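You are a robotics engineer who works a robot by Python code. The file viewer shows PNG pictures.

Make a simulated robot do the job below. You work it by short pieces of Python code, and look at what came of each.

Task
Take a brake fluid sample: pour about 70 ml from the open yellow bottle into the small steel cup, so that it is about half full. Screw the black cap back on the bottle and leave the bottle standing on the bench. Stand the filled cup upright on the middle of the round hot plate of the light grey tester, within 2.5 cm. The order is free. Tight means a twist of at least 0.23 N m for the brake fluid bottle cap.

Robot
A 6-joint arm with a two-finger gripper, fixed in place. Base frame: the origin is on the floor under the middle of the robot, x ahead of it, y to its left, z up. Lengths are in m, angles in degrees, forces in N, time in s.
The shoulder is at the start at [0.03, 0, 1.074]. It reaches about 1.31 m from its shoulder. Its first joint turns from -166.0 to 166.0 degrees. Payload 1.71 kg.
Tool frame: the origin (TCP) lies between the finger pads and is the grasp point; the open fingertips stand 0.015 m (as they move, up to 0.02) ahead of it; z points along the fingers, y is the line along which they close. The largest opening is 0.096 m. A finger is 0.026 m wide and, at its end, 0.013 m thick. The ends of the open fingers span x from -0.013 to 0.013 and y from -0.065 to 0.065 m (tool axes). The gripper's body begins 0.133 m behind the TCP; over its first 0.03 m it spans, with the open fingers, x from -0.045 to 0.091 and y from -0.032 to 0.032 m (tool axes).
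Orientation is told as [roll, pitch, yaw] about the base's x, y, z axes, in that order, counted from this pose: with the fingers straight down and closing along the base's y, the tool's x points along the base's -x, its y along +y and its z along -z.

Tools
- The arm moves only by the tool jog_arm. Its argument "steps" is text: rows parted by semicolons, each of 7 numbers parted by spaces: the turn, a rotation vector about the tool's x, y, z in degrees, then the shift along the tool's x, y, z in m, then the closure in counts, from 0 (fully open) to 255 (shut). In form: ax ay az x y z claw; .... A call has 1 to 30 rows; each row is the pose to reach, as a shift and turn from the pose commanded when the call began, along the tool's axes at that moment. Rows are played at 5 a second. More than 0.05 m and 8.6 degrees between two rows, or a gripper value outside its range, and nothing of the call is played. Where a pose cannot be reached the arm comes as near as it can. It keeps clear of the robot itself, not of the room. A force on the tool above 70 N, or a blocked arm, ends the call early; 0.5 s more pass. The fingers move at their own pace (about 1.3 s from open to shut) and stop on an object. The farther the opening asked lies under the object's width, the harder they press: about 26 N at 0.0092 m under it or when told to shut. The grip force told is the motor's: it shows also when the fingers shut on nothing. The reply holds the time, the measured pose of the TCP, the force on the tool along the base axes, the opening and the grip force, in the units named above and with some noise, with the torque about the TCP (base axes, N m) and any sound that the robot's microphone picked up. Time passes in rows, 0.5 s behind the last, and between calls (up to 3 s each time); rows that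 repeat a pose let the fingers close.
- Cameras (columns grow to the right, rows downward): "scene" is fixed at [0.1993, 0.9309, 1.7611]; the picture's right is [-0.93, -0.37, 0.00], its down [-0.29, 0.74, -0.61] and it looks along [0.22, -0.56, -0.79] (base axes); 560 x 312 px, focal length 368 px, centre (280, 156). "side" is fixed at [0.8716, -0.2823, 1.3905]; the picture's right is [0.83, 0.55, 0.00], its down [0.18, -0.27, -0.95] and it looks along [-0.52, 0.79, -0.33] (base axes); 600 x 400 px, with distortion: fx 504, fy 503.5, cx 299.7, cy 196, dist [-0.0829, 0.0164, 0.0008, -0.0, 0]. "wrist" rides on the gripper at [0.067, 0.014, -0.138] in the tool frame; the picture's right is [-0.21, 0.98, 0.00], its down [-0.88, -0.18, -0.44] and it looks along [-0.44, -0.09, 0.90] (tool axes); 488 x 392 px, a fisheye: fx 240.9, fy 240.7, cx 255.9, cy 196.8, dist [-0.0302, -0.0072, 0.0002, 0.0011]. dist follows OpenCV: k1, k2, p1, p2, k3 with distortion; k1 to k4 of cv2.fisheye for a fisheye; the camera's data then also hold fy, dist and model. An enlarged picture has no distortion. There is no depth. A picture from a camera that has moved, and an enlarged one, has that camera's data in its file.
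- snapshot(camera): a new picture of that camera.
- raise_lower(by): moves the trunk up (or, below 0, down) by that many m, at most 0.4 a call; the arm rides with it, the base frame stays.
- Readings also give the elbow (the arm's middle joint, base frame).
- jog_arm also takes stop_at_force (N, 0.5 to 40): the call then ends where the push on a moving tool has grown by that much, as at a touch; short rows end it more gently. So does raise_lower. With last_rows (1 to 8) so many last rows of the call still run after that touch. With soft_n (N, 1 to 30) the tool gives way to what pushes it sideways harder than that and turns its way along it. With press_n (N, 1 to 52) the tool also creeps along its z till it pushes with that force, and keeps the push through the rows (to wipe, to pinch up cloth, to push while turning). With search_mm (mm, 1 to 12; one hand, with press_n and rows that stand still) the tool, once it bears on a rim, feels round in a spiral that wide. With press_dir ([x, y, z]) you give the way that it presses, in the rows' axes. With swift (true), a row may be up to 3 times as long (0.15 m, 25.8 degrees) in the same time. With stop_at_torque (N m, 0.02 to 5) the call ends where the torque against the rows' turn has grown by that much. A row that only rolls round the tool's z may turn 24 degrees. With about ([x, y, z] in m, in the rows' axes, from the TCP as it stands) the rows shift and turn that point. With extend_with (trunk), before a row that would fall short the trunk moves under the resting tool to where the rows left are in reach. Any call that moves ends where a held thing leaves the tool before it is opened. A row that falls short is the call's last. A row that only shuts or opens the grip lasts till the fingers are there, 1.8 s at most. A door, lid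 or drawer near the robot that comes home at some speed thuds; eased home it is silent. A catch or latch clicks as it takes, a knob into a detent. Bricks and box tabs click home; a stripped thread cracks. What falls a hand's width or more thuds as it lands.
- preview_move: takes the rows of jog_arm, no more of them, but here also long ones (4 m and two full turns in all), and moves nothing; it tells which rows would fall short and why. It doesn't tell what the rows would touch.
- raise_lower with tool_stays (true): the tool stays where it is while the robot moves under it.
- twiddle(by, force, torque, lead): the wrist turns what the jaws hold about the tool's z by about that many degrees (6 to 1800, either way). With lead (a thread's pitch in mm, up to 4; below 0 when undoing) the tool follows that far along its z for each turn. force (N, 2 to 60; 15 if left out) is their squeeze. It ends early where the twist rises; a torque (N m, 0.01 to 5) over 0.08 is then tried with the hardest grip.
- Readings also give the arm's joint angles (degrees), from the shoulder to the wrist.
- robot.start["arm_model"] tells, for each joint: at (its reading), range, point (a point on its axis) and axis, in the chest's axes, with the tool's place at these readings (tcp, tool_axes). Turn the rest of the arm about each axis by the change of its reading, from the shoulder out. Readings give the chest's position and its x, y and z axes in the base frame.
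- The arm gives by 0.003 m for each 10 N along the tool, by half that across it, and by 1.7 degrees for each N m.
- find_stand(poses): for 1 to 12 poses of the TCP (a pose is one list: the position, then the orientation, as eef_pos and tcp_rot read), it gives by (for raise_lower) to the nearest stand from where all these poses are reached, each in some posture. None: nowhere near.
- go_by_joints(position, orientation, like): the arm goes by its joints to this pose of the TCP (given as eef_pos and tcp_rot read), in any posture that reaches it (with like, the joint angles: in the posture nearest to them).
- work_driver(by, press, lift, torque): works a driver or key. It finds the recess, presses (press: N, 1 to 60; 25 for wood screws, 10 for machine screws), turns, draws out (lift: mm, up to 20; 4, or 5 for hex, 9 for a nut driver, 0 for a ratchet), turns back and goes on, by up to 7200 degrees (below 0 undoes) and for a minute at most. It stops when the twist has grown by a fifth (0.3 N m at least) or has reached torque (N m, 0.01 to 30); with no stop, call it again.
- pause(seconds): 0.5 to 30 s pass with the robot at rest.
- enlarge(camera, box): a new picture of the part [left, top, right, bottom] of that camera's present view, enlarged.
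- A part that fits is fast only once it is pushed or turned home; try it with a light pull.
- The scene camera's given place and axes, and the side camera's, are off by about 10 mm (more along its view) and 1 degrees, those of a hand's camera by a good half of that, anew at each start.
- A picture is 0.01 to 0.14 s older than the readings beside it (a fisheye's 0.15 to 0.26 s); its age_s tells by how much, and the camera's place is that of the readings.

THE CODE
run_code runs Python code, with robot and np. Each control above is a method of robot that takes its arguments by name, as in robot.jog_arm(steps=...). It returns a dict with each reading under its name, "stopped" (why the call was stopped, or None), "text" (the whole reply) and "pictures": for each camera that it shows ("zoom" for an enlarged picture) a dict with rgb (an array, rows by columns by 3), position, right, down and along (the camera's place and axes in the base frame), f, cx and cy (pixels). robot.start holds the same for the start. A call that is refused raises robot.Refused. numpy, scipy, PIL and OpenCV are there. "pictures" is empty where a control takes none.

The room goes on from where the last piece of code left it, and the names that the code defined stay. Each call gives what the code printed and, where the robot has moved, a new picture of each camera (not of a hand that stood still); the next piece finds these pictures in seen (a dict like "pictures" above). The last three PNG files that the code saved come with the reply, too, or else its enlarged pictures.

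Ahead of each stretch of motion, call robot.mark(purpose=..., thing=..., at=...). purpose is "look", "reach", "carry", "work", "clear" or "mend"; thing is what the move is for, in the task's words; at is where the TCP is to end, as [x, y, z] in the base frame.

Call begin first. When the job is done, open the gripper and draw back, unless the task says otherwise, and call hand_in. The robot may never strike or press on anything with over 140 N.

Request:
begin()

```text
The code runs in /workdir/runs/start0.
clock: 0.0
eef_pos: [0.0694, 0.4405, 1.3057]
tcp_rot: [0.2, 0.1, -0.4]
force: [0.1, -0.4, -0.1]
torque: [-0.01, -0.02, -0.01]
grip_width: 0.0964
gripper_force: 0.0
joint angles: [-87.9, -14.1, 0.0, 90.0, -0.8, 89.8, 88.4]
elbow: [0.0251, -0.1217, 1.5578]
trunk travel left (down, up): [-0.241, 0.149]
chest position: [0.0169, 0.0001, 1.0737]
chest axes: [[0.9999, 0.0004, -0.0155], [-0.0004, 1.0, -0.0001], [0.0155, 0.0001, 0.9999]]
at 0 s; pictures: scene, wrist, side
```

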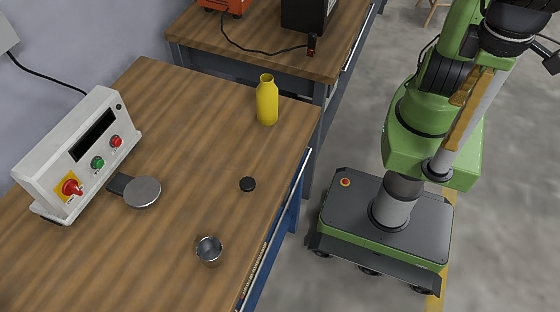

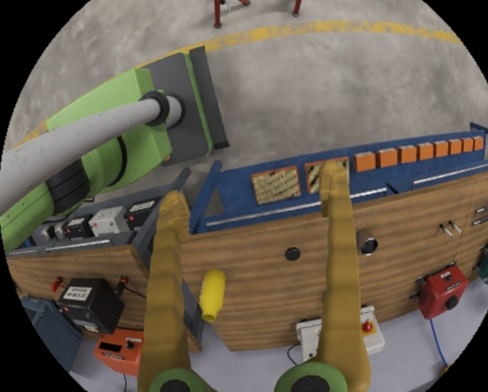

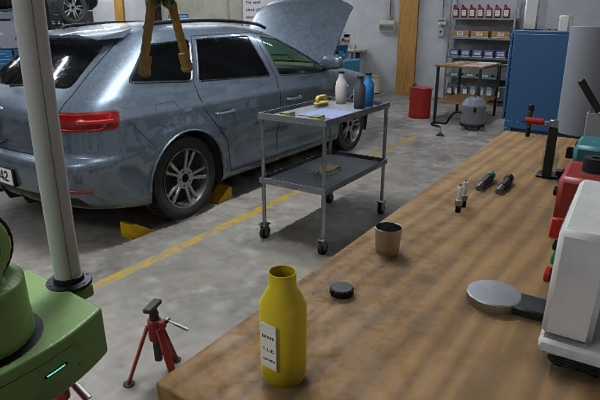

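```python
import json, cv2
from PIL import Image
s=robot.start
print({k:v for k,v in s.items() if k not in ('pictures',)})
for k,p in s['pictures'].items():
    print(k,{a:b for a,b in p.items() if a!='rgb'})
Z={}
def zoom(cam,box,name=None):
    r=robot.enlarge(camera=cam,box=box)
    p=r['pictures']['zoom']
    if name:
        Z[name]=p
        Image.fromarray(p['rgb']).save(name+'.png')
    print(name,p['rgb'].shape,{a:b for a,b in p.items() if a!='rgb'})
    return p
zoom('side',[220,255,360,395],'sb')
zoom('scene',[232,65,302,135],'cb')
zoom('side',[315,205,425,315],'sc')
```

```text
{'stopped': None, 'text': 'clock: 0.0\neef_pos: [0.0694, 0.4405, 1.3057]\ntcp_rot: [0.2, 0.1, -0.4]\nforce: [0.1, -0.4, -0.1]\ntorque: [-0.01, -0.02, -0.01]\ngrip_width: 0.0964\ngripper_force: 0.0\njoint angles: [-87.9, -14.1, 0.0, 90.0, -0.8, 89.8, 88.4]\nelbow: [0.0251, -0.1217, 1.5578]\ntrunk travel left (down, up): [-0.241, 0.149]\nchest position: [0.0169, 0.0001, 1.0737]\nchest axes: [[0.9999, 0.0004, -0.0155], [-0.0004, 1.0, -0.0001], [0.0155, 0.0001, 0.9999]]', 'clock': 0.0, 'eef_pos': [0.0694, 0.4405, 1.3057], 'tcp_rot': [0.2, 0.1, -0.4], 'force': [0.1, -0.4, -0.1], 'torque': [-0.01, -0.02, -0.01], 'grip_width': 0.0964, 'gripper_force': 0.0, 'joint angles': [-87.9, -14.1, 0.0, 90.0, -0.8, 89.8, 88.4], 'elbow': [0.0251, -0.1217, 1.5578], 'trunk travel left (down, up)': [-0.241, 0.149], 'chest position': [0.0169, 0.0001, 1.0737], 'chest axes': [[0.9999, 0.0004, -0.0155], [-0.0004, 1.0, -0.0001], [0.0155, 0.0001, 0.9999]], 'arm_model': {'at': [-87.9, -14.08, 0.0, 89.95, -0.8, 89.76, 88.4], 'range': [[-164.0, 164.0], [-52.0, 84.0], [0.0, 0.0], [28.0, 167.0], [-164.0, 164.0], [-115.0, 115.0], [-172.0, 172.0]], 'point': [[0.0161, 0.0, -0.1773], [0.0134, -0.0001, 0.0006], [0.0098, -0.0365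, 0.1458], [0.0014, -0.1215, 0.4847], [0.0183, 0.339, 0.4854], [0.022, 0.439, 0.4854], [0.0239, 0.4392, 0.4205]], 'axis': [[0.0155, 0.0001, -0.9999], [0.0, 0.0, 0.0], [0.0, 0.0, 0.0], [0.0, 0.0, 0.0], [0.0367, 0.9993, 0.0006], [-0.9989, 0.0367, -0.0295], [0.0296, 0.0037, -0.9996]], 'slides': [False, False, False, False, False, False, False], 'tcp': [0.0295, 0.4399, 0.2335], 'tool_axes': [[-0.9995, 0.0088, -0.0296], [0.0087, 1.0, 0.004], [0.0296, 0.0037, -0.9996]]}}
scene {'position': array([0.1993, 0.9309, 1.7611]), 'right': array([-0.9291, -0.3698,  0.    ]), 'down': array([-0.2936,  0.7376, -0.608 ]), 'along': array([ 0.2249, -0.5649, -0.7939]), 'f': 367.6, 'cx': 280.0, 'cy': 156.0, 'age_s': 0.083}
wrist {'position': array([0.0022, 0.4547, 1.4433]), 'right': array([0.2139, 0.9769, 0.0025]), 'down': array([ 0.8752, -0.1928,  0.4438]), 'along': array([ 0.434 , -0.0928, -0.8961]), 'f': 240.9, 'cx': 255.9, 'cy': 196.8, 'fy': 240.7, 'dist': array([-0.0302, -0.0072,  0.0002,  0.0011]), 'model': 'fisheye', 'age_s': 0.23}
side {'position': array([ 0.8716, -0.2823,  1.3905]), 'right': array([0.8339, 0.5519, 0.    ]), 'down': array([ 0.1798, -0.2716, -0.9455]), 'along': array([-0.5218,  0.7884, -0.3257]), 'f': 504.0, 'cx': 299.7, 'cy': 196.0, 'fy': 503.5, 'dist': array([-0.0829,  0.0164,  0.0008, -0.    ,  0.    ]), 'model': 'radial', 'age_s': 0.085}
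sb (396, 600, 3) {'position': array([ 0.8716, -0.2823,  1.3905]), 'right': array([0.8339, 0.5519, 0.    ]), 'down': array([ 0.1798, -0.2716, -0.9455]), 'along': array([-0.5218,  0.7884, -0.3257]), 'f': 1396.0, 'cx': 327.2, 'cy': -163.8, 'age_s': 0.085}
cb (312, 560, 3) {'position': array([0.1993, 0.9309, 1.7611]), 'right': array([-0.9291, -0.3698,  0.    ]), 'down': array([-0.2936,  0.7376, -0.608 ]), 'along': array([ 0.2249, -0.5649, -0.7939]), 'f': 1638.3, 'cx': 337.9, 'cy': 405.6, 'age_s': 0.083}
sc (396, 600, 3) {'position': array([ 0.8716, -0.2823,  1.3905]), 'right': array([0.8339, 0.5519, 0.    ]), 'down': array([ 0.1798, -0.2716, -0.9455]), 'along': array([-0.5218,  0.7884, -0.3257]), 'f': 1793.5, 'cx': 47.5, 'cy': -32.1, 'age_s': 0.085}
at 0 s; pictures: sb.png, cb.png, sc.png
```

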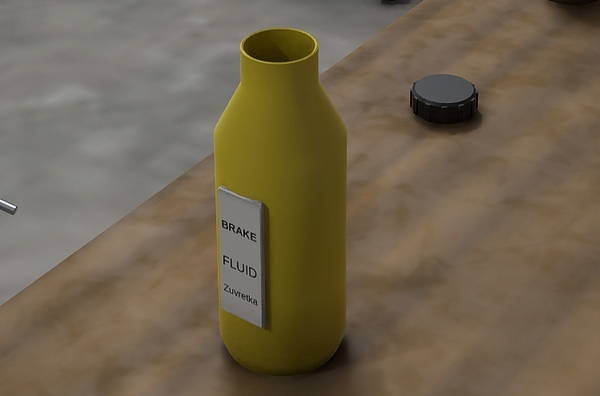

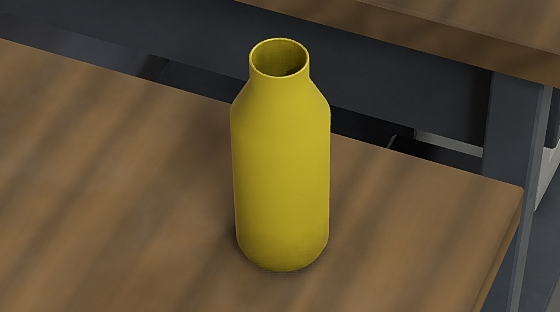

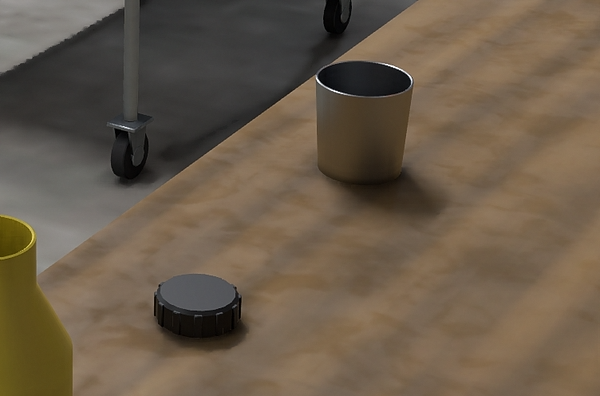

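```python
zoom('scene',[185,228,233,272],'ccup')
zoom('scene',[227,164,267,204],'ccap')
zoom('scene',[95,160,175,220],'cplate')
```

```text
ccup (312, 560, 3) {'position': array([0.1993, 0.9309, 1.7611]), 'right': array([-0.9291, -0.3698,  0.    ]), 'down': array([-0.2936,  0.7376, -0.608 ]), 'along': array([ 0.2249, -0.5649, -0.7939]), 'f': 2606.4, 'cx': 783.5, 'cy': -510.5, 'age_s': 0.083}
ccap (312, 560, 3) {'position': array([0.1993, 0.9309, 1.7611]), 'right': array([-0.9291, -0.3698,  0.    ]), 'down': array([-0.2936,  0.7376, -0.608 ]), 'along': array([ 0.2249, -0.5649, -0.7939]), 'f': 2867.0, 'cx': 537.4, 'cy': -62.4, 'age_s': 0.083}
cplate (312, 560, 3) {'position': array([0.1993, 0.9309, 1.7611]), 'right': array([-0.9291, -0.3698,  0.    ]), 'down': array([-0.2936,  0.7376, -0.608 ]), 'along': array([ 0.2249, -0.5649, -0.7939]), 'f': 1911.3, 'cx': 1034.0, 'cy': -20.8, 'age_s': 0.083}
at 0 s; pictures: ccup.png, ccap.png, cplate.png
```

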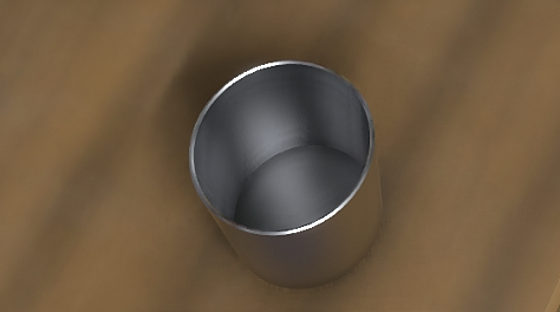

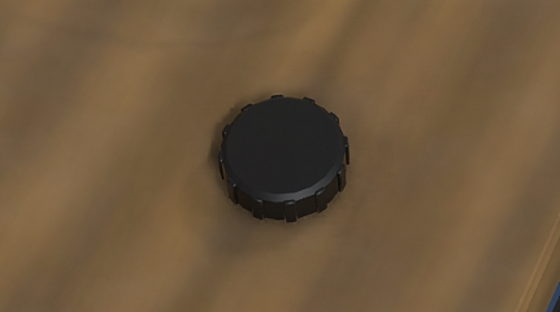

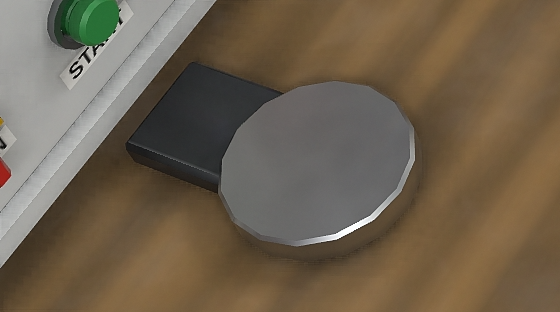

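```python
zoom('side',[360,210,420,270],'scup')
zoom('side',[312,260,372,320],'scap')
zoom('side',[450,260,560,335],'splate')
```

```text
scup (396, 600, 3) {'position': array([ 0.8716, -0.2823,  1.3905]), 'right': array([0.8339, 0.5519, 0.    ]), 'down': array([ 0.1798, -0.2716, -0.9455]), 'along': array([-0.5218,  0.7884, -0.3257]), 'f': 3297.1, 'cx': -293.7, 'cy': -91.9, 'age_s': 0.085}
scap (396, 600, 3) {'position': array([ 0.8716, -0.2823,  1.3905]), 'right': array([0.8339, 0.5519, 0.    ]), 'down': array([ 0.1798, -0.2716, -0.9455]), 'along': array([-0.5218,  0.7884, -0.3257]), 'f': 3283.1, 'cx': 22.8, 'cy': -417.9, 'age_s': 0.085}
splate (396, 600, 3) {'position': array([ 0.8716, -0.2823,  1.3905]), 'right': array([0.8339, 0.5519, 0.    ]), 'down': array([ 0.1798, -0.2716, -0.9455]), 'along': array([-0.5218,  0.7884, -0.3257]), 'f': 2546.6, 'cx': -759.4, 'cy': -326.4, 'age_s': 0.085}
at 0 s; pictures: scup.png, scap.png, splate.png
```

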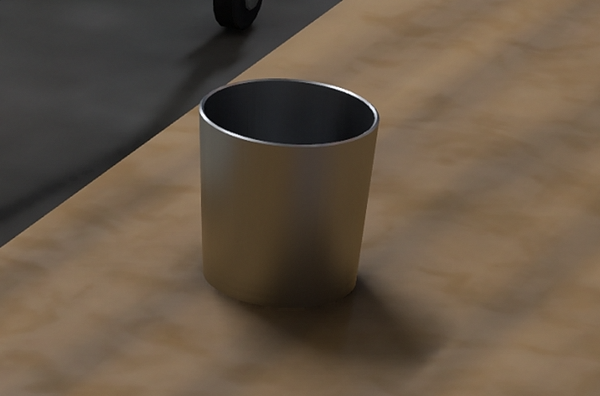

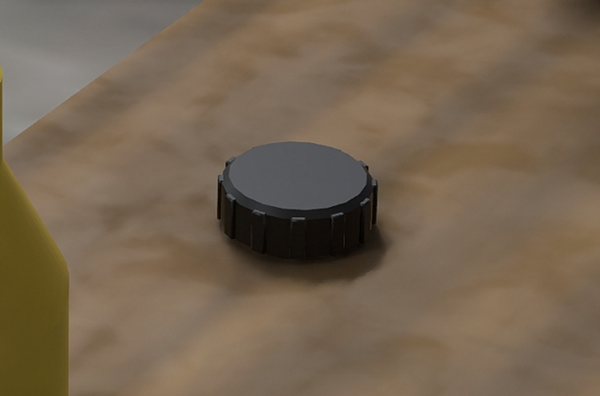

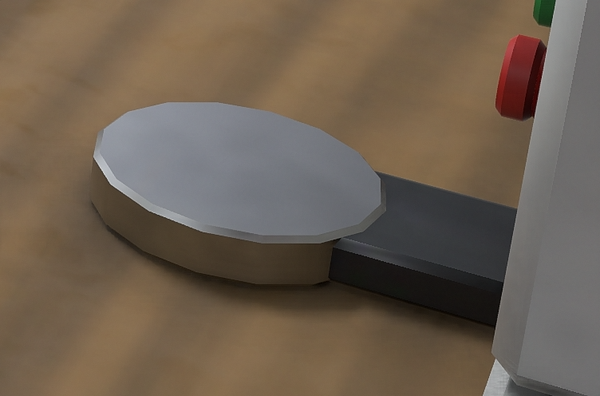

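```python
def ray(p,u,v):
    if p.get('model')=='fisheye':
        K=np.array([[p['f'],0,p['cx']],[0,p['fy'],p['cy']],[0,0,1]])
        x,y=cv2.fisheye.undistortPoints(np.array([[[u,v]]],float),K,np.array(p['dist'],float).reshape(4,1))[0,0]
    elif p.get('model')=='radial':
        K=np.array([[p['f'],0,p['cx']],[0,p['fy'],p['cy']],[0,0,1]])
        x,y=cv2.undistortPoints(np.array([[[u,v]]],float),K,np.array(p['dist'],float))[0,0]
    else:
        x=(u-p['cx'])/p['f'];y=(v-p['cy'])/p['f']
    d=x*np.array(p['right'])+y*np.array(p['down'])+np.array(p['along'])
    return np.array(p['position'],float),d/np.linalg.norm(d)
def proj(p,X):
    X=np.atleast_2d(X)-np.array(p['position'])
    c=np.stack([X@p['right'],X@p['down'],X@p['along']],1)
    if p.get('model')=='fisheye':
        K=np.array([[p['f'],0,p['cx']],[0,p['fy'],p['cy']],[0,0,1]])
        return cv2.fisheye.projectPoints(c.reshape(-1,1,3),np.zeros(3),np.zeros(3),K,np.array(p['dist'],float))[0].reshape(-1,2)
    if p.get('model')=='radial':
        K=np.array([[p['f'],0,p['cx']],[0,p['fy'],p['cy']],[0,0,1]])
        return cv2.projectPoints(c,np.zeros(3),np.zeros(3),K,np.array(p['dist'],float))[0].reshape(-1,2)
    return np.stack([p['cx']+p['f']*c[:,0]/c[:,2],p['cy']+p['f']*c[:,1]/c[:,2]],1)
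def tri(*rs):
    A=np.zeros((3,3));b=np.zeros(3)
    for o,d in rs:
        M=np.eye(3)-np.outer(d,d);A+=M;b+=M@o
    X=np.linalg.solve(A,b)
    return X,[float(np.linalg.norm(np.cross(X-o,d))) for o,d in rs]
def onz(r,z):
    o,d=r;return o+d*(z-o[2])/d[2]
np.set_printoptions(precision=4,suppress=True,linewidth=150)
for n,(a,ua),(b,ub) in [('mouth',('sb',(279,46)),('cb',(279,57.5))),('cuprim',('scup',(289.5,112.5)),('ccup',(281.5,148))),('captop',('scap',(297,176)),('ccap',(283,145))),('plate',('splate',(240,168)),('cplate',(317,161)))]:
    X,e=tri(ray(Z[a],*ua),ray(Z[b],*ub));print(n,X,e,[ (X-Z[k]['position'])@Z[k]['along']/Z[k]['f']*1000 for k in (a,b)], proj(s['pictures']['wrist'],X))
zoom('wrist',[180,255,250,330],'wb')
zoom('wrist',[270,215,390,275],'wc')
zoom('scene',[0,70,180,240],'ctester')
```

```text
mouth [0.5261 0.2028 1.0795] [0.002603460139243686, 0.0026034601392435747] [np.float64(0.47567604504230615), np.float64(0.6262118943551623)] [[206.3635 323.6162]]
cuprim [0.4738 0.6733 0.9685] [0.0013616183513208734, 0.0013616183513208565] [np.float64(0.33314365666139295), np.float64(0.32095259975268253)] [[367.1408 253.5321]]
captop [0.4819 0.4528 0.9265] [0.0027003051217030383, 0.0027003051217031047] [np.float64(0.28448693866555796), np.float64(0.3474977381495809)] [[290.3142 262.8034]]
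plate [0.729  0.5828 0.9294] [0.0026782784441177054, 0.002678278444117683] [np.float64(0.3560006280149275), np.float64(0.5106739500256245)] [[333.9213 303.805 ]]
wb (488, 488, 3) {'position': array([0.0022, 0.4547, 1.4433]), 'right': array([0.2139, 0.9769, 0.0025]), 'down': array([ 0.8752, -0.1928,  0.4438]), 'along': array([ 0.434 , -0.0928, -0.8961]), 'f': 1197.7, 'cx': 482.1, 'cy': -296.3, 'age_s': 0.23}
wc (488, 488, 3) {'position': array([0.0022, 0.4547, 1.4433]), 'right': array([0.2139, 0.9769, 0.0025]), 'down': array([ 0.8752, -0.1928,  0.4438]), 'along': array([ 0.434 , -0.0928, -0.8961]), 'f': 808.9, 'cx': -47.6, 'cy': 57.1, 'age_s': 0.23}
ctester (312, 560, 3) {'position': array([0.1993, 0.9309, 1.7611]), 'right': array([-0.9291, -0.3698,  0.    ]), 'down': array([-0.2936,  0.7376, -0.608 ]), 'along': array([ 0.2249, -0.5649, -0.7939]), 'f': 674.6, 'cx': 513.9, 'cy': 157.8, 'age_s': 0.083}
at 0 s; pictures: wb.png, wc.png, ctester.png
```

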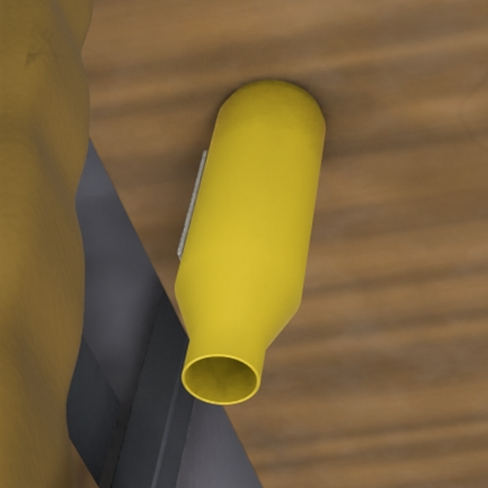

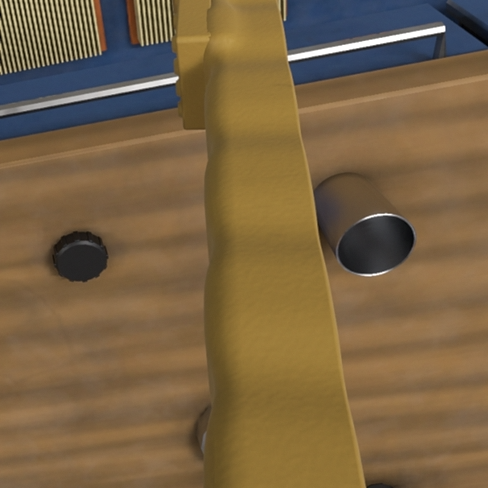

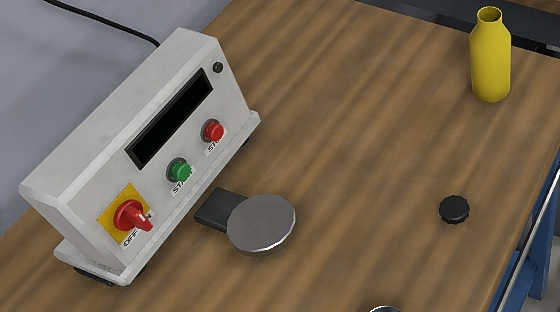

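```python
zoom('side',[115,0,215,90],'sf0')
zoom('scene',[430,50,520,160],'cf0')
zoom('wrist',[140,140,370,260],'wf0')
```

```text
sf0 (396, 600, 3) {'position': array([ 0.8716, -0.2823,  1.3905]), 'right': array([0.8339, 0.5519, 0.    ]), 'down': array([ 0.1798, -0.2716, -0.9455]), 'along': array([-0.5218,  0.7884, -0.3257]), 'f': 2114.4, 'cx': 875.7, 'cy': 843.6, 'age_s': 0.085}
cf0 (312, 560, 3) {'position': array([0.1993, 0.9309, 1.7611]), 'right': array([-0.9291, -0.3698,  0.    ]), 'down': array([-0.2936,  0.7376, -0.608 ]), 'along': array([ 0.2249, -0.5649, -0.7939]), 'f': 1042.6, 'cx': -234.2, 'cy': 300.7, 'age_s': 0.083}
wf0 (488, 488, 3) {'position': array([0.0022, 0.4547, 1.4433]), 'right': array([0.2139, 0.9769, 0.0025]), 'down': array([ 0.8752, -0.1928,  0.4438]), 'along': array([ 0.434 , -0.0928, -0.8961]), 'f': 454.2, 'cx': 246.1, 'cy': 236.6, 'age_s': 0.23}
at 0 s; pictures: sf0.png, cf0.png, wf0.png
```

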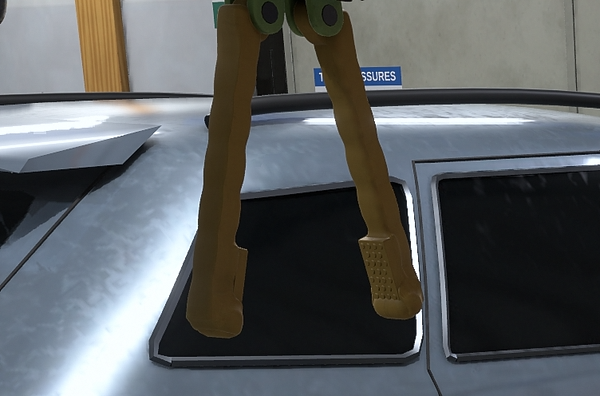

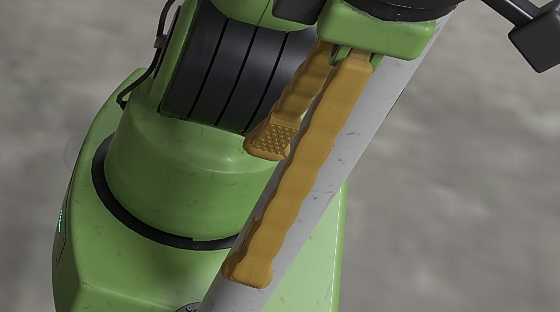

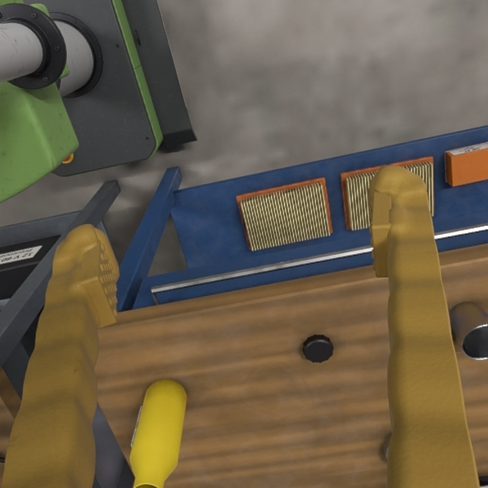

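```python
from scipy.spatial.transform import Rotation as Rot, Slerp
from PIL import ImageDraw
R0=np.diag([-1.,1,-1])
def Rof(rpy): return Rot.from_euler('xyz',rpy,degrees=True).as_matrix()@R0
def rpyof(R): return Rot.from_matrix(R@R0.T).as_euler('xyz',degrees=True)
def pose(r): return np.array(r['eef_pos'],float),Rof(r['tcp_rot'])
p0,Rs=pose(s)
def overlay(p,lines,name,sc=2):
    im=Image.fromarray(p['rgb']).resize((p['rgb'].shape[1]*sc,p['rgb'].shape[0]*sc),Image.LANCZOS);d=ImageDraw.Draw(im)
    for L in lines:
        uv=(proj(p,np.array(L))+0.0)*sc
        if len(uv)==1: d.ellipse([uv[0,0]-2,uv[0,1]-2,uv[0,0]+2,uv[0,1]+2],outline=(255,0,0))
        else: d.line([tuple(a) for a in uv],fill=(255,0,0))
    im.save(name+'.png')
L=[[p0+Rs@np.array(v) for v in [(-.013,g*.048,.015),(.013,g*.048,.015),(.013,g*.065,.015),(-.013,g*.065,.015),(-.013,g*.048,.015)]] for g in (1,-1)]+[[p0]]
zoom('side',[128,40,200,88],'sf1')
zoom('wrist',[305,150,375,225],'wf1')
overlay(Z['sf1'],L,'o1');overlay(Z['cf0'],L,'o2');overlay(Z['wf0'],L,'o3')
w=s['pictures']['wrist']
print(Rs.T@(w['position']-p0),Rs.T@w['right'],Rs.T@w['down'],Rs.T@w['along'])
```

```text
sf1 (396, 600, 3) {'position': array([ 0.8716, -0.2823,  1.3905]), 'right': array([0.8339, 0.5519, 0.    ]), 'down': array([ 0.1798, -0.2716, -0.9455]), 'along': array([-0.5218,  0.7884, -0.3257]), 'f': 3980.5, 'cx': 1387.0, 'cy': 1256.1, 'age_s': 0.085}
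wf1 (488, 488, 3) {'position': array([0.0022, 0.4547, 1.4433]), 'right': array([0.2139, 0.9769, 0.0025]), 'down': array([ 0.8752, -0.1928,  0.4438]), 'along': array([ 0.434 , -0.0928, -0.8961]), 'f': 1406.1, 'cx': -290.6, 'cy': 305.3, 'age_s': 0.23}
[ 0.0675  0.0142 -0.1374] [-0.2071  0.9784  0.0006] [-0.8757 -0.1851 -0.446 ] [-0.4362 -0.0929  0.895 ]
at 0 s; pictures: o1.png, o2.png, o3.png
```

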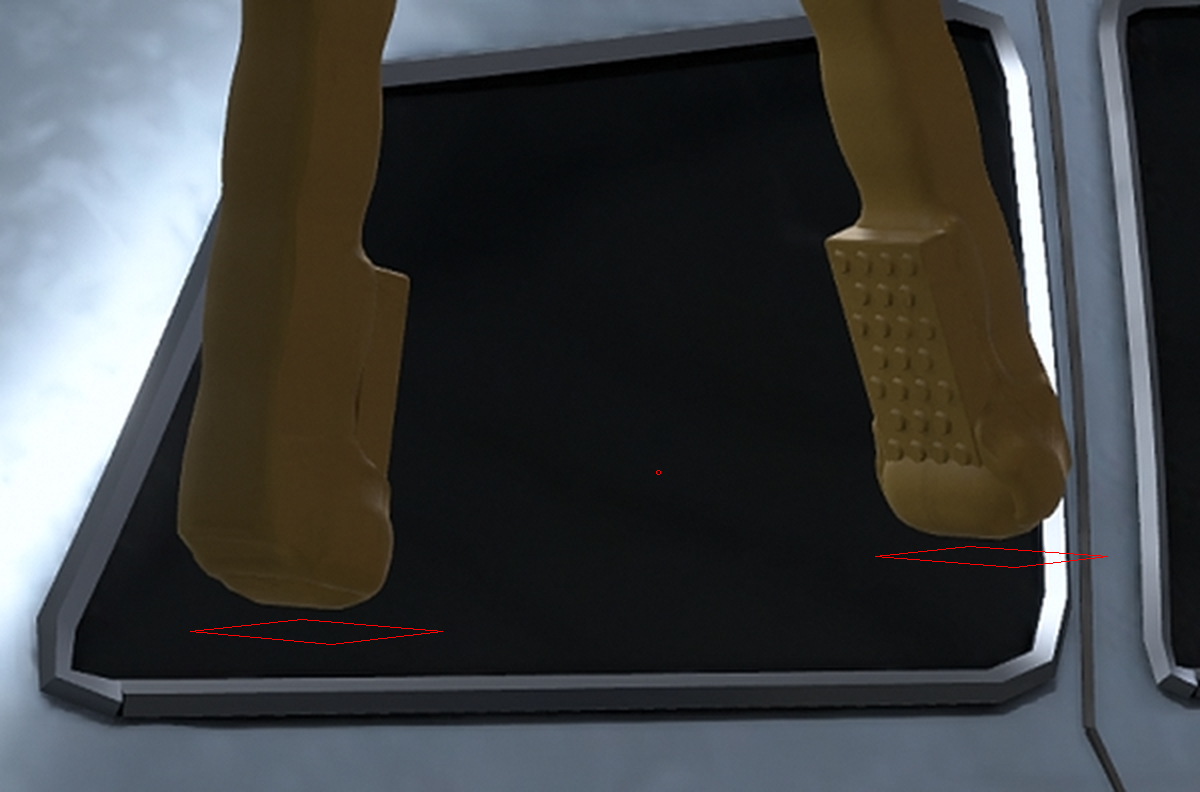

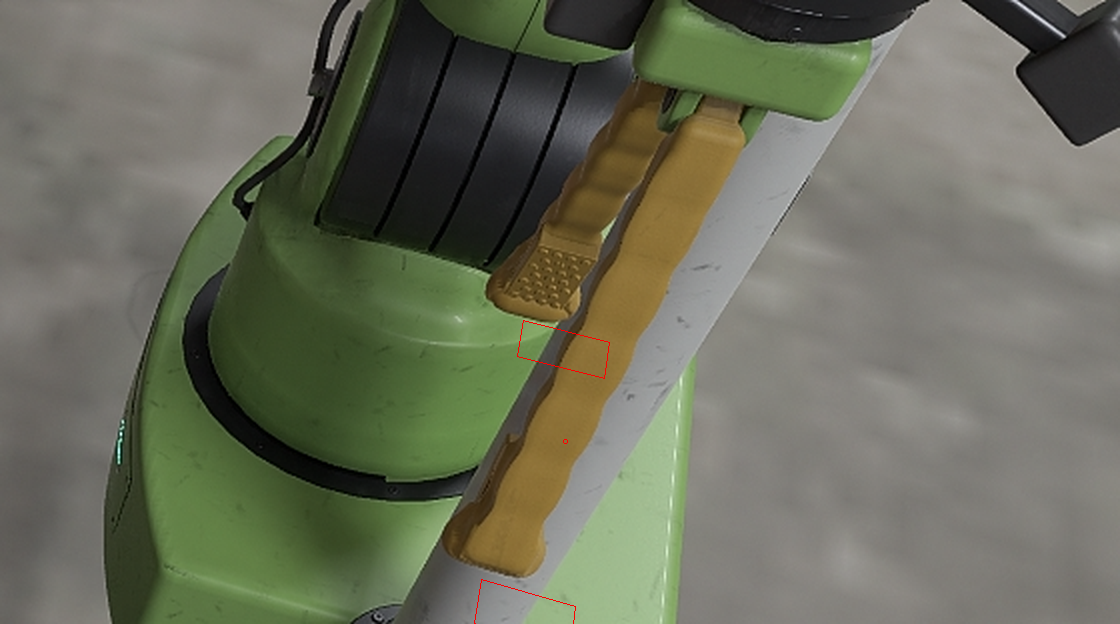

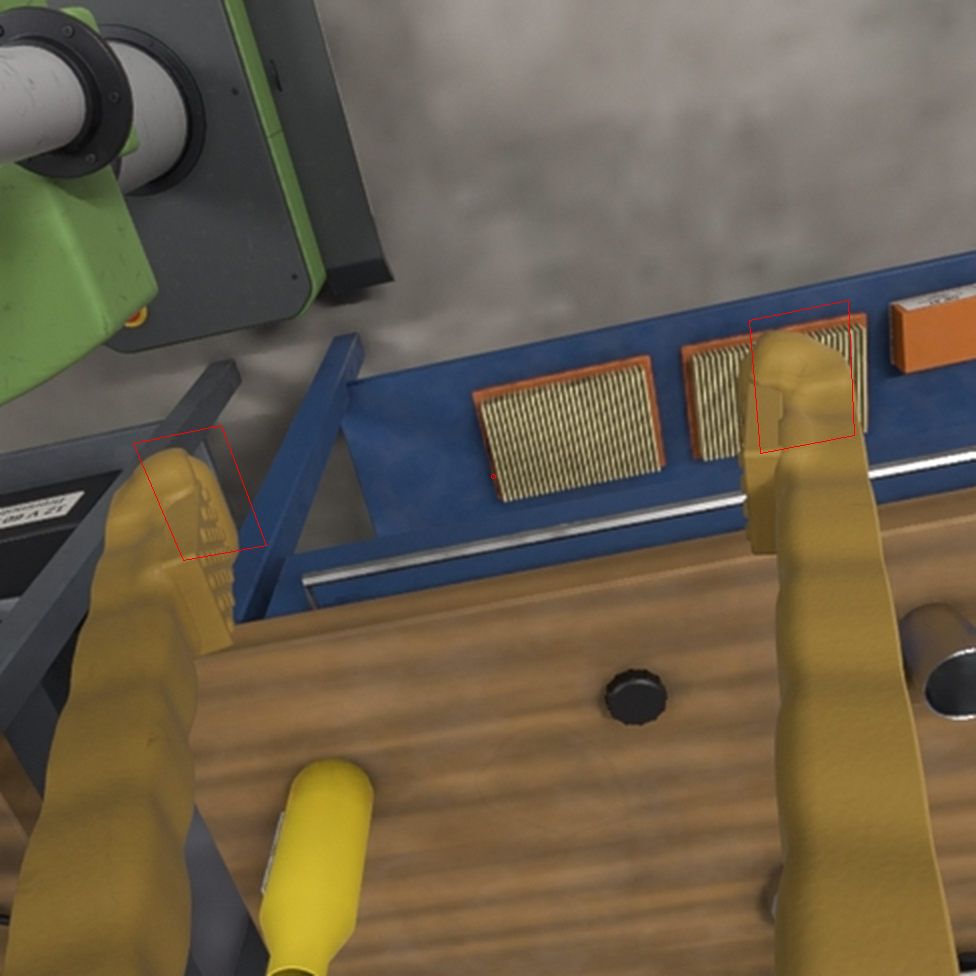

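```python
zoom('scene',[445,80,480,110],'cf1')
zoom('wrist',[145,185,210,255],'wf2')
zoom('wrist',[305,150,375,225],'wf1')
```

```text
cf1 (312, 560, 3) {'position': array([0.1993, 0.9309, 1.7611]), 'right': array([-0.9291, -0.3698,  0.    ]), 'down': array([-0.2936,  0.7376, -0.608 ]), 'along': array([ 0.2249, -0.5649, -0.7939]), 'f': 3822.7, 'cx': -1618.0, 'cy': 790.4, 'age_s': 0.083}
wf2 (488, 488, 3) {'position': array([0.0022, 0.4547, 1.4433]), 'right': array([0.2139, 0.9769, 0.0025]), 'down': array([ 0.8752, -0.1928,  0.4438]), 'along': array([ 0.434 , -0.0928, -0.8961]), 'f': 1514.4, 'cx': 778.0, 'cy': 80.1, 'age_s': 0.23}
wf1 (488, 488, 3) {'position': array([0.0022, 0.4547, 1.4433]), 'right': array([0.2139, 0.9769, 0.0025]), 'down': array([ 0.8752, -0.1928,  0.4438]), 'along': array([ 0.434 , -0.0928, -0.8961]), 'f': 1406.1, 'cx': -290.6, 'cy': 305.3, 'age_s': 0.23}
at 0 s; pictures: cf1.png, wf2.png, wf1.png
```

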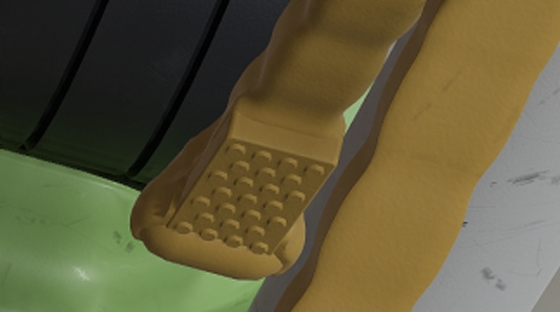

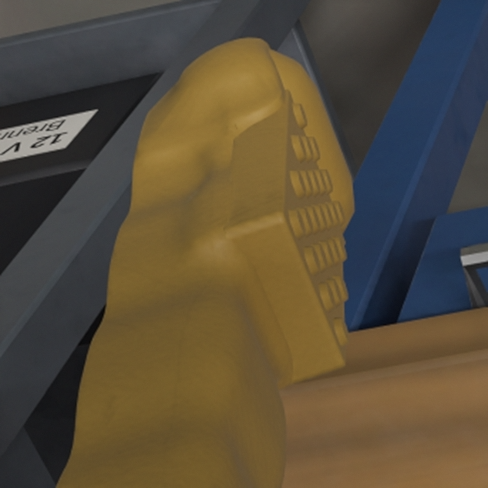

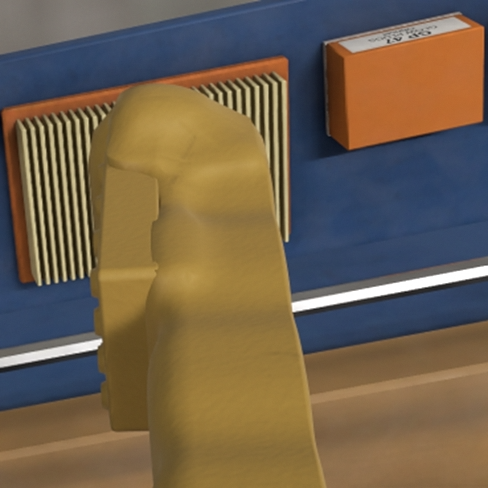

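```python
zoom('scene',[295,90,345,130],'ccorner')
zoom('side',[130,350,210,400],'scorner')
zoom('wrist',[270,232,316,278],'wcap')
```

```text
ccorner (312, 560, 3) {'position': array([0.1993, 0.9309, 1.7611]), 'right': array([-0.9291, -0.3698,  0.    ]), 'down': array([-0.2936,  0.7376, -0.608 ]), 'along': array([ 0.2249, -0.5649, -0.7939]), 'f': 2867.0, 'cx': -32.0, 'cy': 514.8, 'age_s': 0.083}
scorner (396, 600, 3) {'position': array([ 0.8716, -0.2823,  1.3905]), 'right': array([0.8339, 0.5519, 0.    ]), 'down': array([ 0.1798, -0.2716, -0.9455]), 'along': array([-0.5218,  0.7884, -0.3257]), 'f': 3647.4, 'cx': 1255.7, 'cy': -1120.3, 'age_s': 0.085}
wcap (488, 488, 3) {'position': array([0.0022, 0.4547, 1.4433]), 'right': array([0.2139, 0.9769, 0.0025]), 'down': array([ 0.8752, -0.1928,  0.4438]), 'along': array([ 0.434 , -0.0928, -0.8961]), 'f': 1820.5, 'cx': -53.1, 'cy': -219.5, 'age_s': 0.23}
at 0 s; pictures: ccorner.png, scorner.png, wcap.png
```

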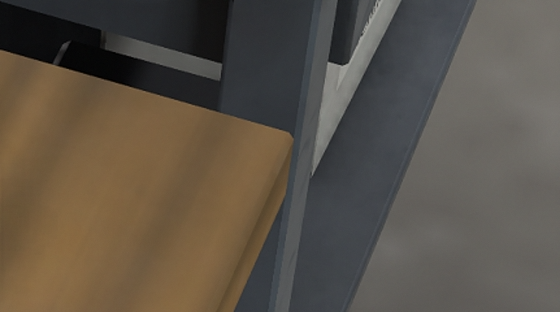

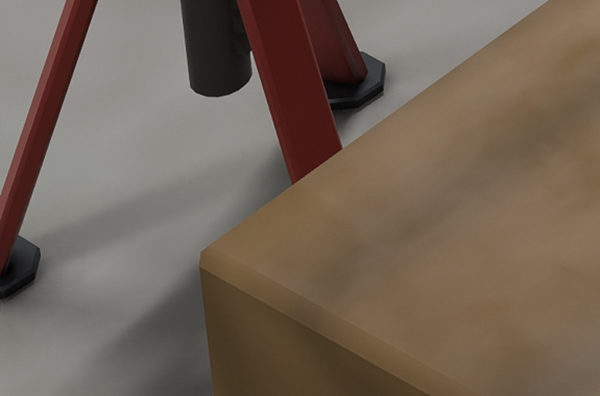

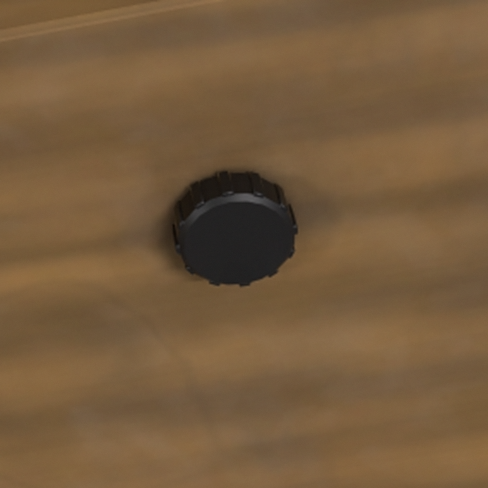

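```python
from scipy.optimize import least_squares
def camof(p):
    if np.allclose(p['position'],s['pictures']['scene']['position'],atol=1e-3): return 0
    if np.allclose(p['position'],s['pictures']['side']['position'],atol=1e-3): return 1
    return 2
CAL=np.zeros((3,6))
def cor(p,cal=None):
    cal=CAL if cal is None else cal
    c=cal[camof(p)]
    M=np.stack([p['right'],p['down'],p['along']],1)
    M2=M@Rot.from_rotvec(c[:3]).as_matrix()
    q=dict(p);q['position']=p['position']+M@c[3:];q['right'],q['down'],q['along']=M2.T
    return q
OBS=[('mouth','sb',279,46),('mouth','cb',279,57.5),('mouth','wb',221,379.5),
('cup','scup',289.5,112.5),('cup','ccup',281.5,148),('cup','wc',375.5,244),
('cap','scap',297,176),('cap','ccap',283,145),('cap','wcap',238,242.5),
('plate','splate',240,167),('plate','cplate',317,160),
('corner','ccorner',291,135),('corner','scorner',202,257)]
# tool-frame pad corners: (sx,sy,pic,u,v,pose)
TOBS=[(1,1,'sf1',413,119.5),(-1,1,'sf1',459,121),(-1,-1,'sf1',204.5,138),(-1,-1,'cf1',227,138),(1,-1,'cf1',337,166),
(-1,-1,'wf2',285,213),(1,-1,'wf2',347,368),(-1,1,'wf1',99,269),(1,1,'wf1',111,430)]
TOBS=[t+((p0,Rs),) for t in TOBS]
P={}
EXTRA=[]
def bundle(verbose=True):
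    global CAL,PAD
    names=sorted({o[0] for o in OBS})
    x0=[CAL.ravel(),[.01,.04,-.025]]
    for n in names:
        x0.append(tri(*[ray(cor(Z[o[1]]),o[2],o[3]) for o in OBS if o[0]==n])[0])
    x0=np.concatenate(x0)
    def res(x):
        cal=x[:18].reshape(3,6);pad=x[18:21];pts=dict(zip(names,x[21:].reshape(-1,3)))
        r=[]
        for i in range(3):
            k=1 if i<2 else .55
            r+=list(cal[i,:3]/(np.radians(.7)*k))+list(cal[i,3:]/(np.array([.007,.007,.012])*k))
        for n,pic,u,v in OBS:
            q=cor(Z[pic],cal);d=(pts[n]-q['position'])@q['along']
            sg=.0015 if n=='corner' else .0005
            if camof(Z[pic])==2: sg=np.hypot(sg,d*.0015)
            r+=list((proj(q,pts[n])[0]-[u,v])*d/q['f']/sg)
        for sx,sy,pic,u,v,(pp,RR) in TOBS:
            X=pp+RR@(pad*[sx,sy,1]);q=cor(Z[pic],cal);d=(X-q['position'])@q['along']
            r+=list((proj(q,X)[0]-[u,v])*d/q['f']/.0006)
        for f in EXTRA: r+=list(f(cal,pts))
        return np.array(r)
    o=least_squares(res,x0)
    CAL=o.x[:18].reshape(3,6);PAD=o.x[18:21]
    sd=np.sqrt(np.diag(np.linalg.inv(o.jac.T@o.jac)))
    for i,n in enumerate(names):
        P[n]=o.x[21+3*i:24+3*i]
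        if verbose: print(n,P[n],sd[21+3*i:24+3*i])
    if verbose: print('cal deg',np.degrees(CAL[:,:3]),CAL[:,3:],'pad',PAD,sd[18:21],'cost',o.cost,np.round(o.fun,1))
bundle()
# arm model
am=s['arm_model']
AX=np.array(am['axis']);PT=np.array(am['point']);AT=np.array(am['at']);RG=np.array(am['range'])
side=np.cross(-AX[0],AX[4]);side/=np.linalg.norm(side)
CH=np.array(s['chest axes']).T;CP=np.array(s['chest position'])
print(side,CP+CH@am['tcp'],CP+CH.T@am['tcp'])
```

```text
cap [0.4354 0.4624 0.9495] [0.004  0.0025 0.0057]
corner [0.3438 0.1243 0.9322] [0.0037 0.0038 0.0062]
cup [0.4294 0.6651 0.9891] [0.004  0.003  0.0057]
mouth [0.4766 0.2336 1.0915] [0.004  0.003  0.0049]
plate [0.6674 0.5814 0.9496] [0.0059 0.0033 0.006 ]
cal deg [[-1.1313  0.4542 -0.1845]
 [ 0.1506 -0.8207  0.8111]
 [ 0.2136 -0.0912  0.0263]] [[ 0.0283 -0.0069  0.0362]
 [-0.0118 -0.0212  0.0779]
 [ 0.0025  0.0058  0.0142]] pad [ 0.0005  0.0337 -0.0327] [0.0002 0.0005 0.0043] cost 564.3685714111891 [ -1.6   0.6  -0.3   4.   -1.    3.    0.2  -1.2   1.2  -1.7  -3.    6.5   0.6  -0.2   0.1   0.6   1.5   2.1  -1.2  -0.6  -1.8   1.6  -2.3   0.9
  -0.4   0.8  -0.2  -1.2   2.6  -1.    1.   -0.3   0.5  -0.2  -0.8  -1.   -0.2   0.1  -0.2  -0.    1.7  -0.8   1.8   0.6   7.4   0.2 -10.   -0.4
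   2.7  -0.3  13.6   3.2 -12.   -3.3   3.3  10.6  -4.9 -10.    1.9  11.    0.2 -10.8]
[-0.9992  0.0367 -0.0155] [0.0498 0.44   1.3067] [0.043  0.44   1.3077]
at 0 s; pictures: none, as the robot has not moved
```

```python
TOBS=[((-t[0],)+t[1:]) if t[2].startswith('w') else t for t in TOBS]
CAL=np.zeros((3,6))
bundle()
def rows_for(poses,base):
    pb,Rb=base;out=[]
    for p,R,c in poses:
        rv=Rot.from_matrix(Rb.T@R).as_rotvec(degrees=True);t=Rb.T@(p-pb)
        out.append('%.3f %.3f %.3f %.5f %.5f %.5f %d'%(*rv,*t,round(c)))
    return '; '.join(out)
def Rside(az,pitch,camup=True):
    a,b=np.radians([az,pitch])
    z=np.array([np.cos(a)*np.cos(b),np.sin(a)*np.cos(b),-np.sin(b)])
    y=np.array([-np.sin(a),np.cos(a),0])*(-1 if camup else 1)
    return np.stack([np.cross(y,z),y,z],1)
for az,pt,cu in [(0,30,False),(-30,15,True),(0,15,True)]:
    R=Rside(az,pt,cu)
    r=robot.preview_move(steps=rows_for([(np.array([.52,.2,.98]),R,0)],(p0,Rs)))
    print(az,pt,cu,r)
```

```text
cap [0.4687 0.4677 0.9187] [0.0042 0.0025 0.0058]
corner [0.3708 0.1023 0.9008] [0.0039 0.0039 0.0063]
cup [0.4617 0.6883 0.9618] [0.0042 0.0031 0.0057]
mouth [0.513  0.2172 1.0723] [0.0042 0.0031 0.005 ]
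plate [0.7177 0.5971 0.9222] [0.0062 0.0034 0.0061]
cal deg [[-0.7073  0.5789 -0.0991]
 [ 0.0427 -0.1768 -0.0061]
 [-0.1888  0.1051  0.1272]] [[-0.0005  0.0062 -0.0116]
 [ 0.002   0.0003  0.0132]
 [ 0.0026 -0.0015 -0.0047]] pad [ 0.0087  0.0413 -0.0236] [0.0003 0.0006 0.0043] cost 4.143082446578423 [-1.   0.8 -0.1 -0.1  0.9 -1.   0.1 -0.3 -0.   0.3  0.   1.1 -0.5  0.3  0.3  0.7 -0.4 -0.7 -0.2 -0.  -0.2 -0.1  0.2 -0.2 -0.3  0.1 -0.2 -0.   0.2
  0.1  0.4 -0.1  0.4  0.2 -0.5  0.3 -0.1  0.  -0.1 -0.   0.2 -0.1  0.2  0.1 -0.4 -0.2  0.2  0.   0.3  0.1 -0.  -0.  -0.   0.1 -0.2  0.2  0.1 -0.2
 -0.1  0.2  0.4 -0.3]
0 30 False {'stopped': None, 'text': 'every row is in reach', 'every row is in reach': '', 'pictures': {}}
-30 15 True {'stopped': None, 'text': 'would fall short: row 1 (row 1: joint 5 at its end (1 is at the shoulder); short by 0.412 m and 108.0 degrees; the last pose is in reach with the trunk moved by -0.05 m; with extend_with the robot looks for a place from which the rows are in reach)', 'would fall short': 'row 1 (row 1: joint 5 at its end (1 is at the shoulder); short by 0.412 m and 108.0 degrees; the last pose is in reach with the trunk moved by -0.05 m; with extend_with the robot looks for a place from which the rows are in reach)', 'pictures': {}}
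0 15 True {'stopped': None, 'text': 'would fall short: row 1 (row 1: joint 6 at its end (1 is at the shoulder); short by 0.171 m and 52.0 degrees; the last pose is in reach with the trunk moved by -0.1 m; with extend_with the robot looks for a place from which the rows are in reach)', 'would fall short': 'row 1 (row 1: joint 6 at its end (1 is at the shoulder); short by 0.171 m and 52.0 degrees; the last pose is in reach with the trunk moved by -0.1 m; with extend_with the robot looks for a place from which the rows are in reach)', 'pictures': {}}
at 0 s; pictures: scene, wrist, side
```

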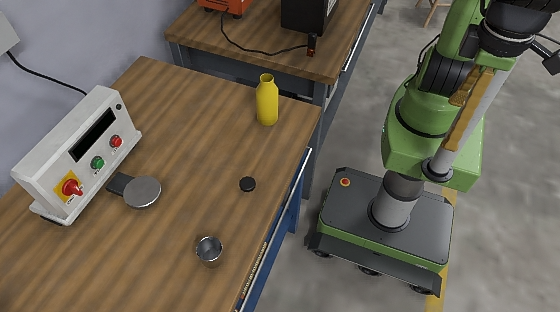

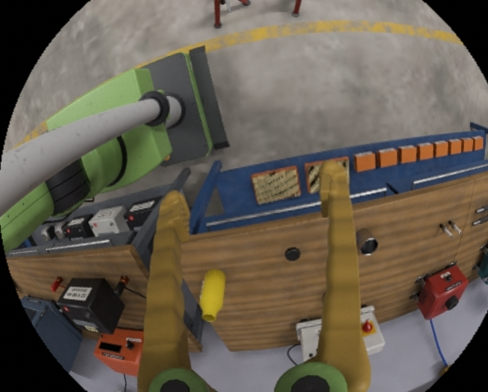

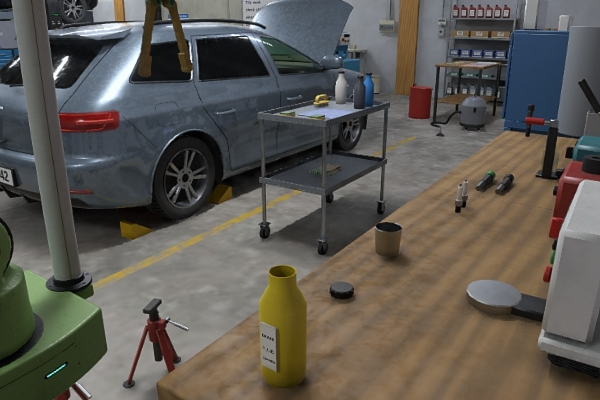

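```python
def prev(poses,base=None):
    r=robot.preview_move(steps=rows_for([(p,R,0) for p,R in poses],base or (p0,Rs)));return r['text']
pc=np.array([.47,.47,1.0])
for pt in (90,110,120,135,150):
    print(pt,prev([(pc,Rside(47,90,False)),(pc,Rside(47,pt,False))]))
for pt in (30,10,0,-10,-30):
    print(pt,prev([(pc,Rside(47,90,False)),(pc,Rside(47,pt,False))]))
zoom('scene',[330,0,560,220],'r1');zoom('side',[0,0,250,400],'r2');zoom('wrist',[0,30,240,270],'r3');
```

```text
90 every row is in reach
110 every row is in reach
120 would fall short: row 2 (row 2: joint 5 at its end (1 is at the shoulder); short by 0.0 m and 5.0 degrees; no clear posture reaches the last pose from here; it does with the tool turned by [14.0, -1.0, -5.0] degrees about the base axes; with extend_with the robot looks for a place from which the rows are in reach)
135 would fall short: row 2 (row 2: joint 5 at its end (1 is at the shoulder); short by 0.0 m and 20.0 degrees; no clear posture reaches the last pose from here; it does with the tool turned by [26.0, -4.0, -15.0] degrees about the base axes; with extend_with the robot looks for a place from which the rows are in reach)
150 would fall short: row 2 (row 2: joint 5 at its end (1 is at the shoulder); short by 0.0 m and 36.0 degrees; no clear posture reaches the last pose from here; with extend_with the robot looks for a place from which the rows are in reach)
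30 every row is in reach
10 would fall short: row 2 (row 2: joint 3 at its end (1 is at the shoulder); short by 0.001 m and 9.0 degrees; the last pose is in reach with the trunk moved by -0.05 m; with extend_with the robot looks for a place from which the rows are in reach)
0 would fall short: row 2 (row 2: joint 3 at its end (1 is at the shoulder); short by 0.002 m and 19.0 degrees; the last pose is in reach with the trunk moved by -0.1 m; with extend_with the robot looks for a place from which the rows are in reach)
-10 would fall short: row 2 (row 2: joint 3 at its end (1 is at the shoulder); short by 0.001 m and 30.0 degrees; the last pose is in reach with the trunk moved by -0.15 m; with extend_with the robot looks for a place from which the rows are in reach)
-30 would fall short: row 2 (row 2: joint 3 at its end (1 is at the shoulder); short by 0.002 m and 50.0 degrees; the last pose is in reach with the trunk moved by -0.2 m; with extend_with the robot looks for a place from which the rows are in reach)
r1 (312, 560, 3) {'position': array([0.1993, 0.9309, 1.7611]), 'right': array([-0.9291, -0.3698,  0.    ]), 'down': array([-0.2936,  0.7376, -0.608 ]), 'along': array([ 0.2249, -0.5649, -0.7939]), 'f': 521.3, 'cx': 162.9, 'cy': 221.2, 'age_s': 0.083}
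r2 (396, 600, 3) {'position': array([ 0.8716, -0.2823,  1.3905]), 'right': array([0.8339, 0.5519, 0.    ]), 'down': array([ 0.1798, -0.2716, -0.9455]), 'along': array([-0.5218,  0.7884, -0.3257]), 'f': 477.8, 'cx': 308.4, 'cy': 194.1, 'age_s': 0.085}
r3 (488, 488, 3) {'position': array([0.0022, 0.4547, 1.4433]), 'right': array([0.2139, 0.9769, 0.0025]), 'down': array([ 0.8752, -0.1928,  0.4438]), 'along': array([ 0.434 , -0.0928, -0.8961]), 'f': 113.8, 'cx': 243.8, 'cy': 243.8, 'age_s': 0.23}
at 0 s; pictures: scene, wrist, side, r1.png, r2.png, r3.png
```

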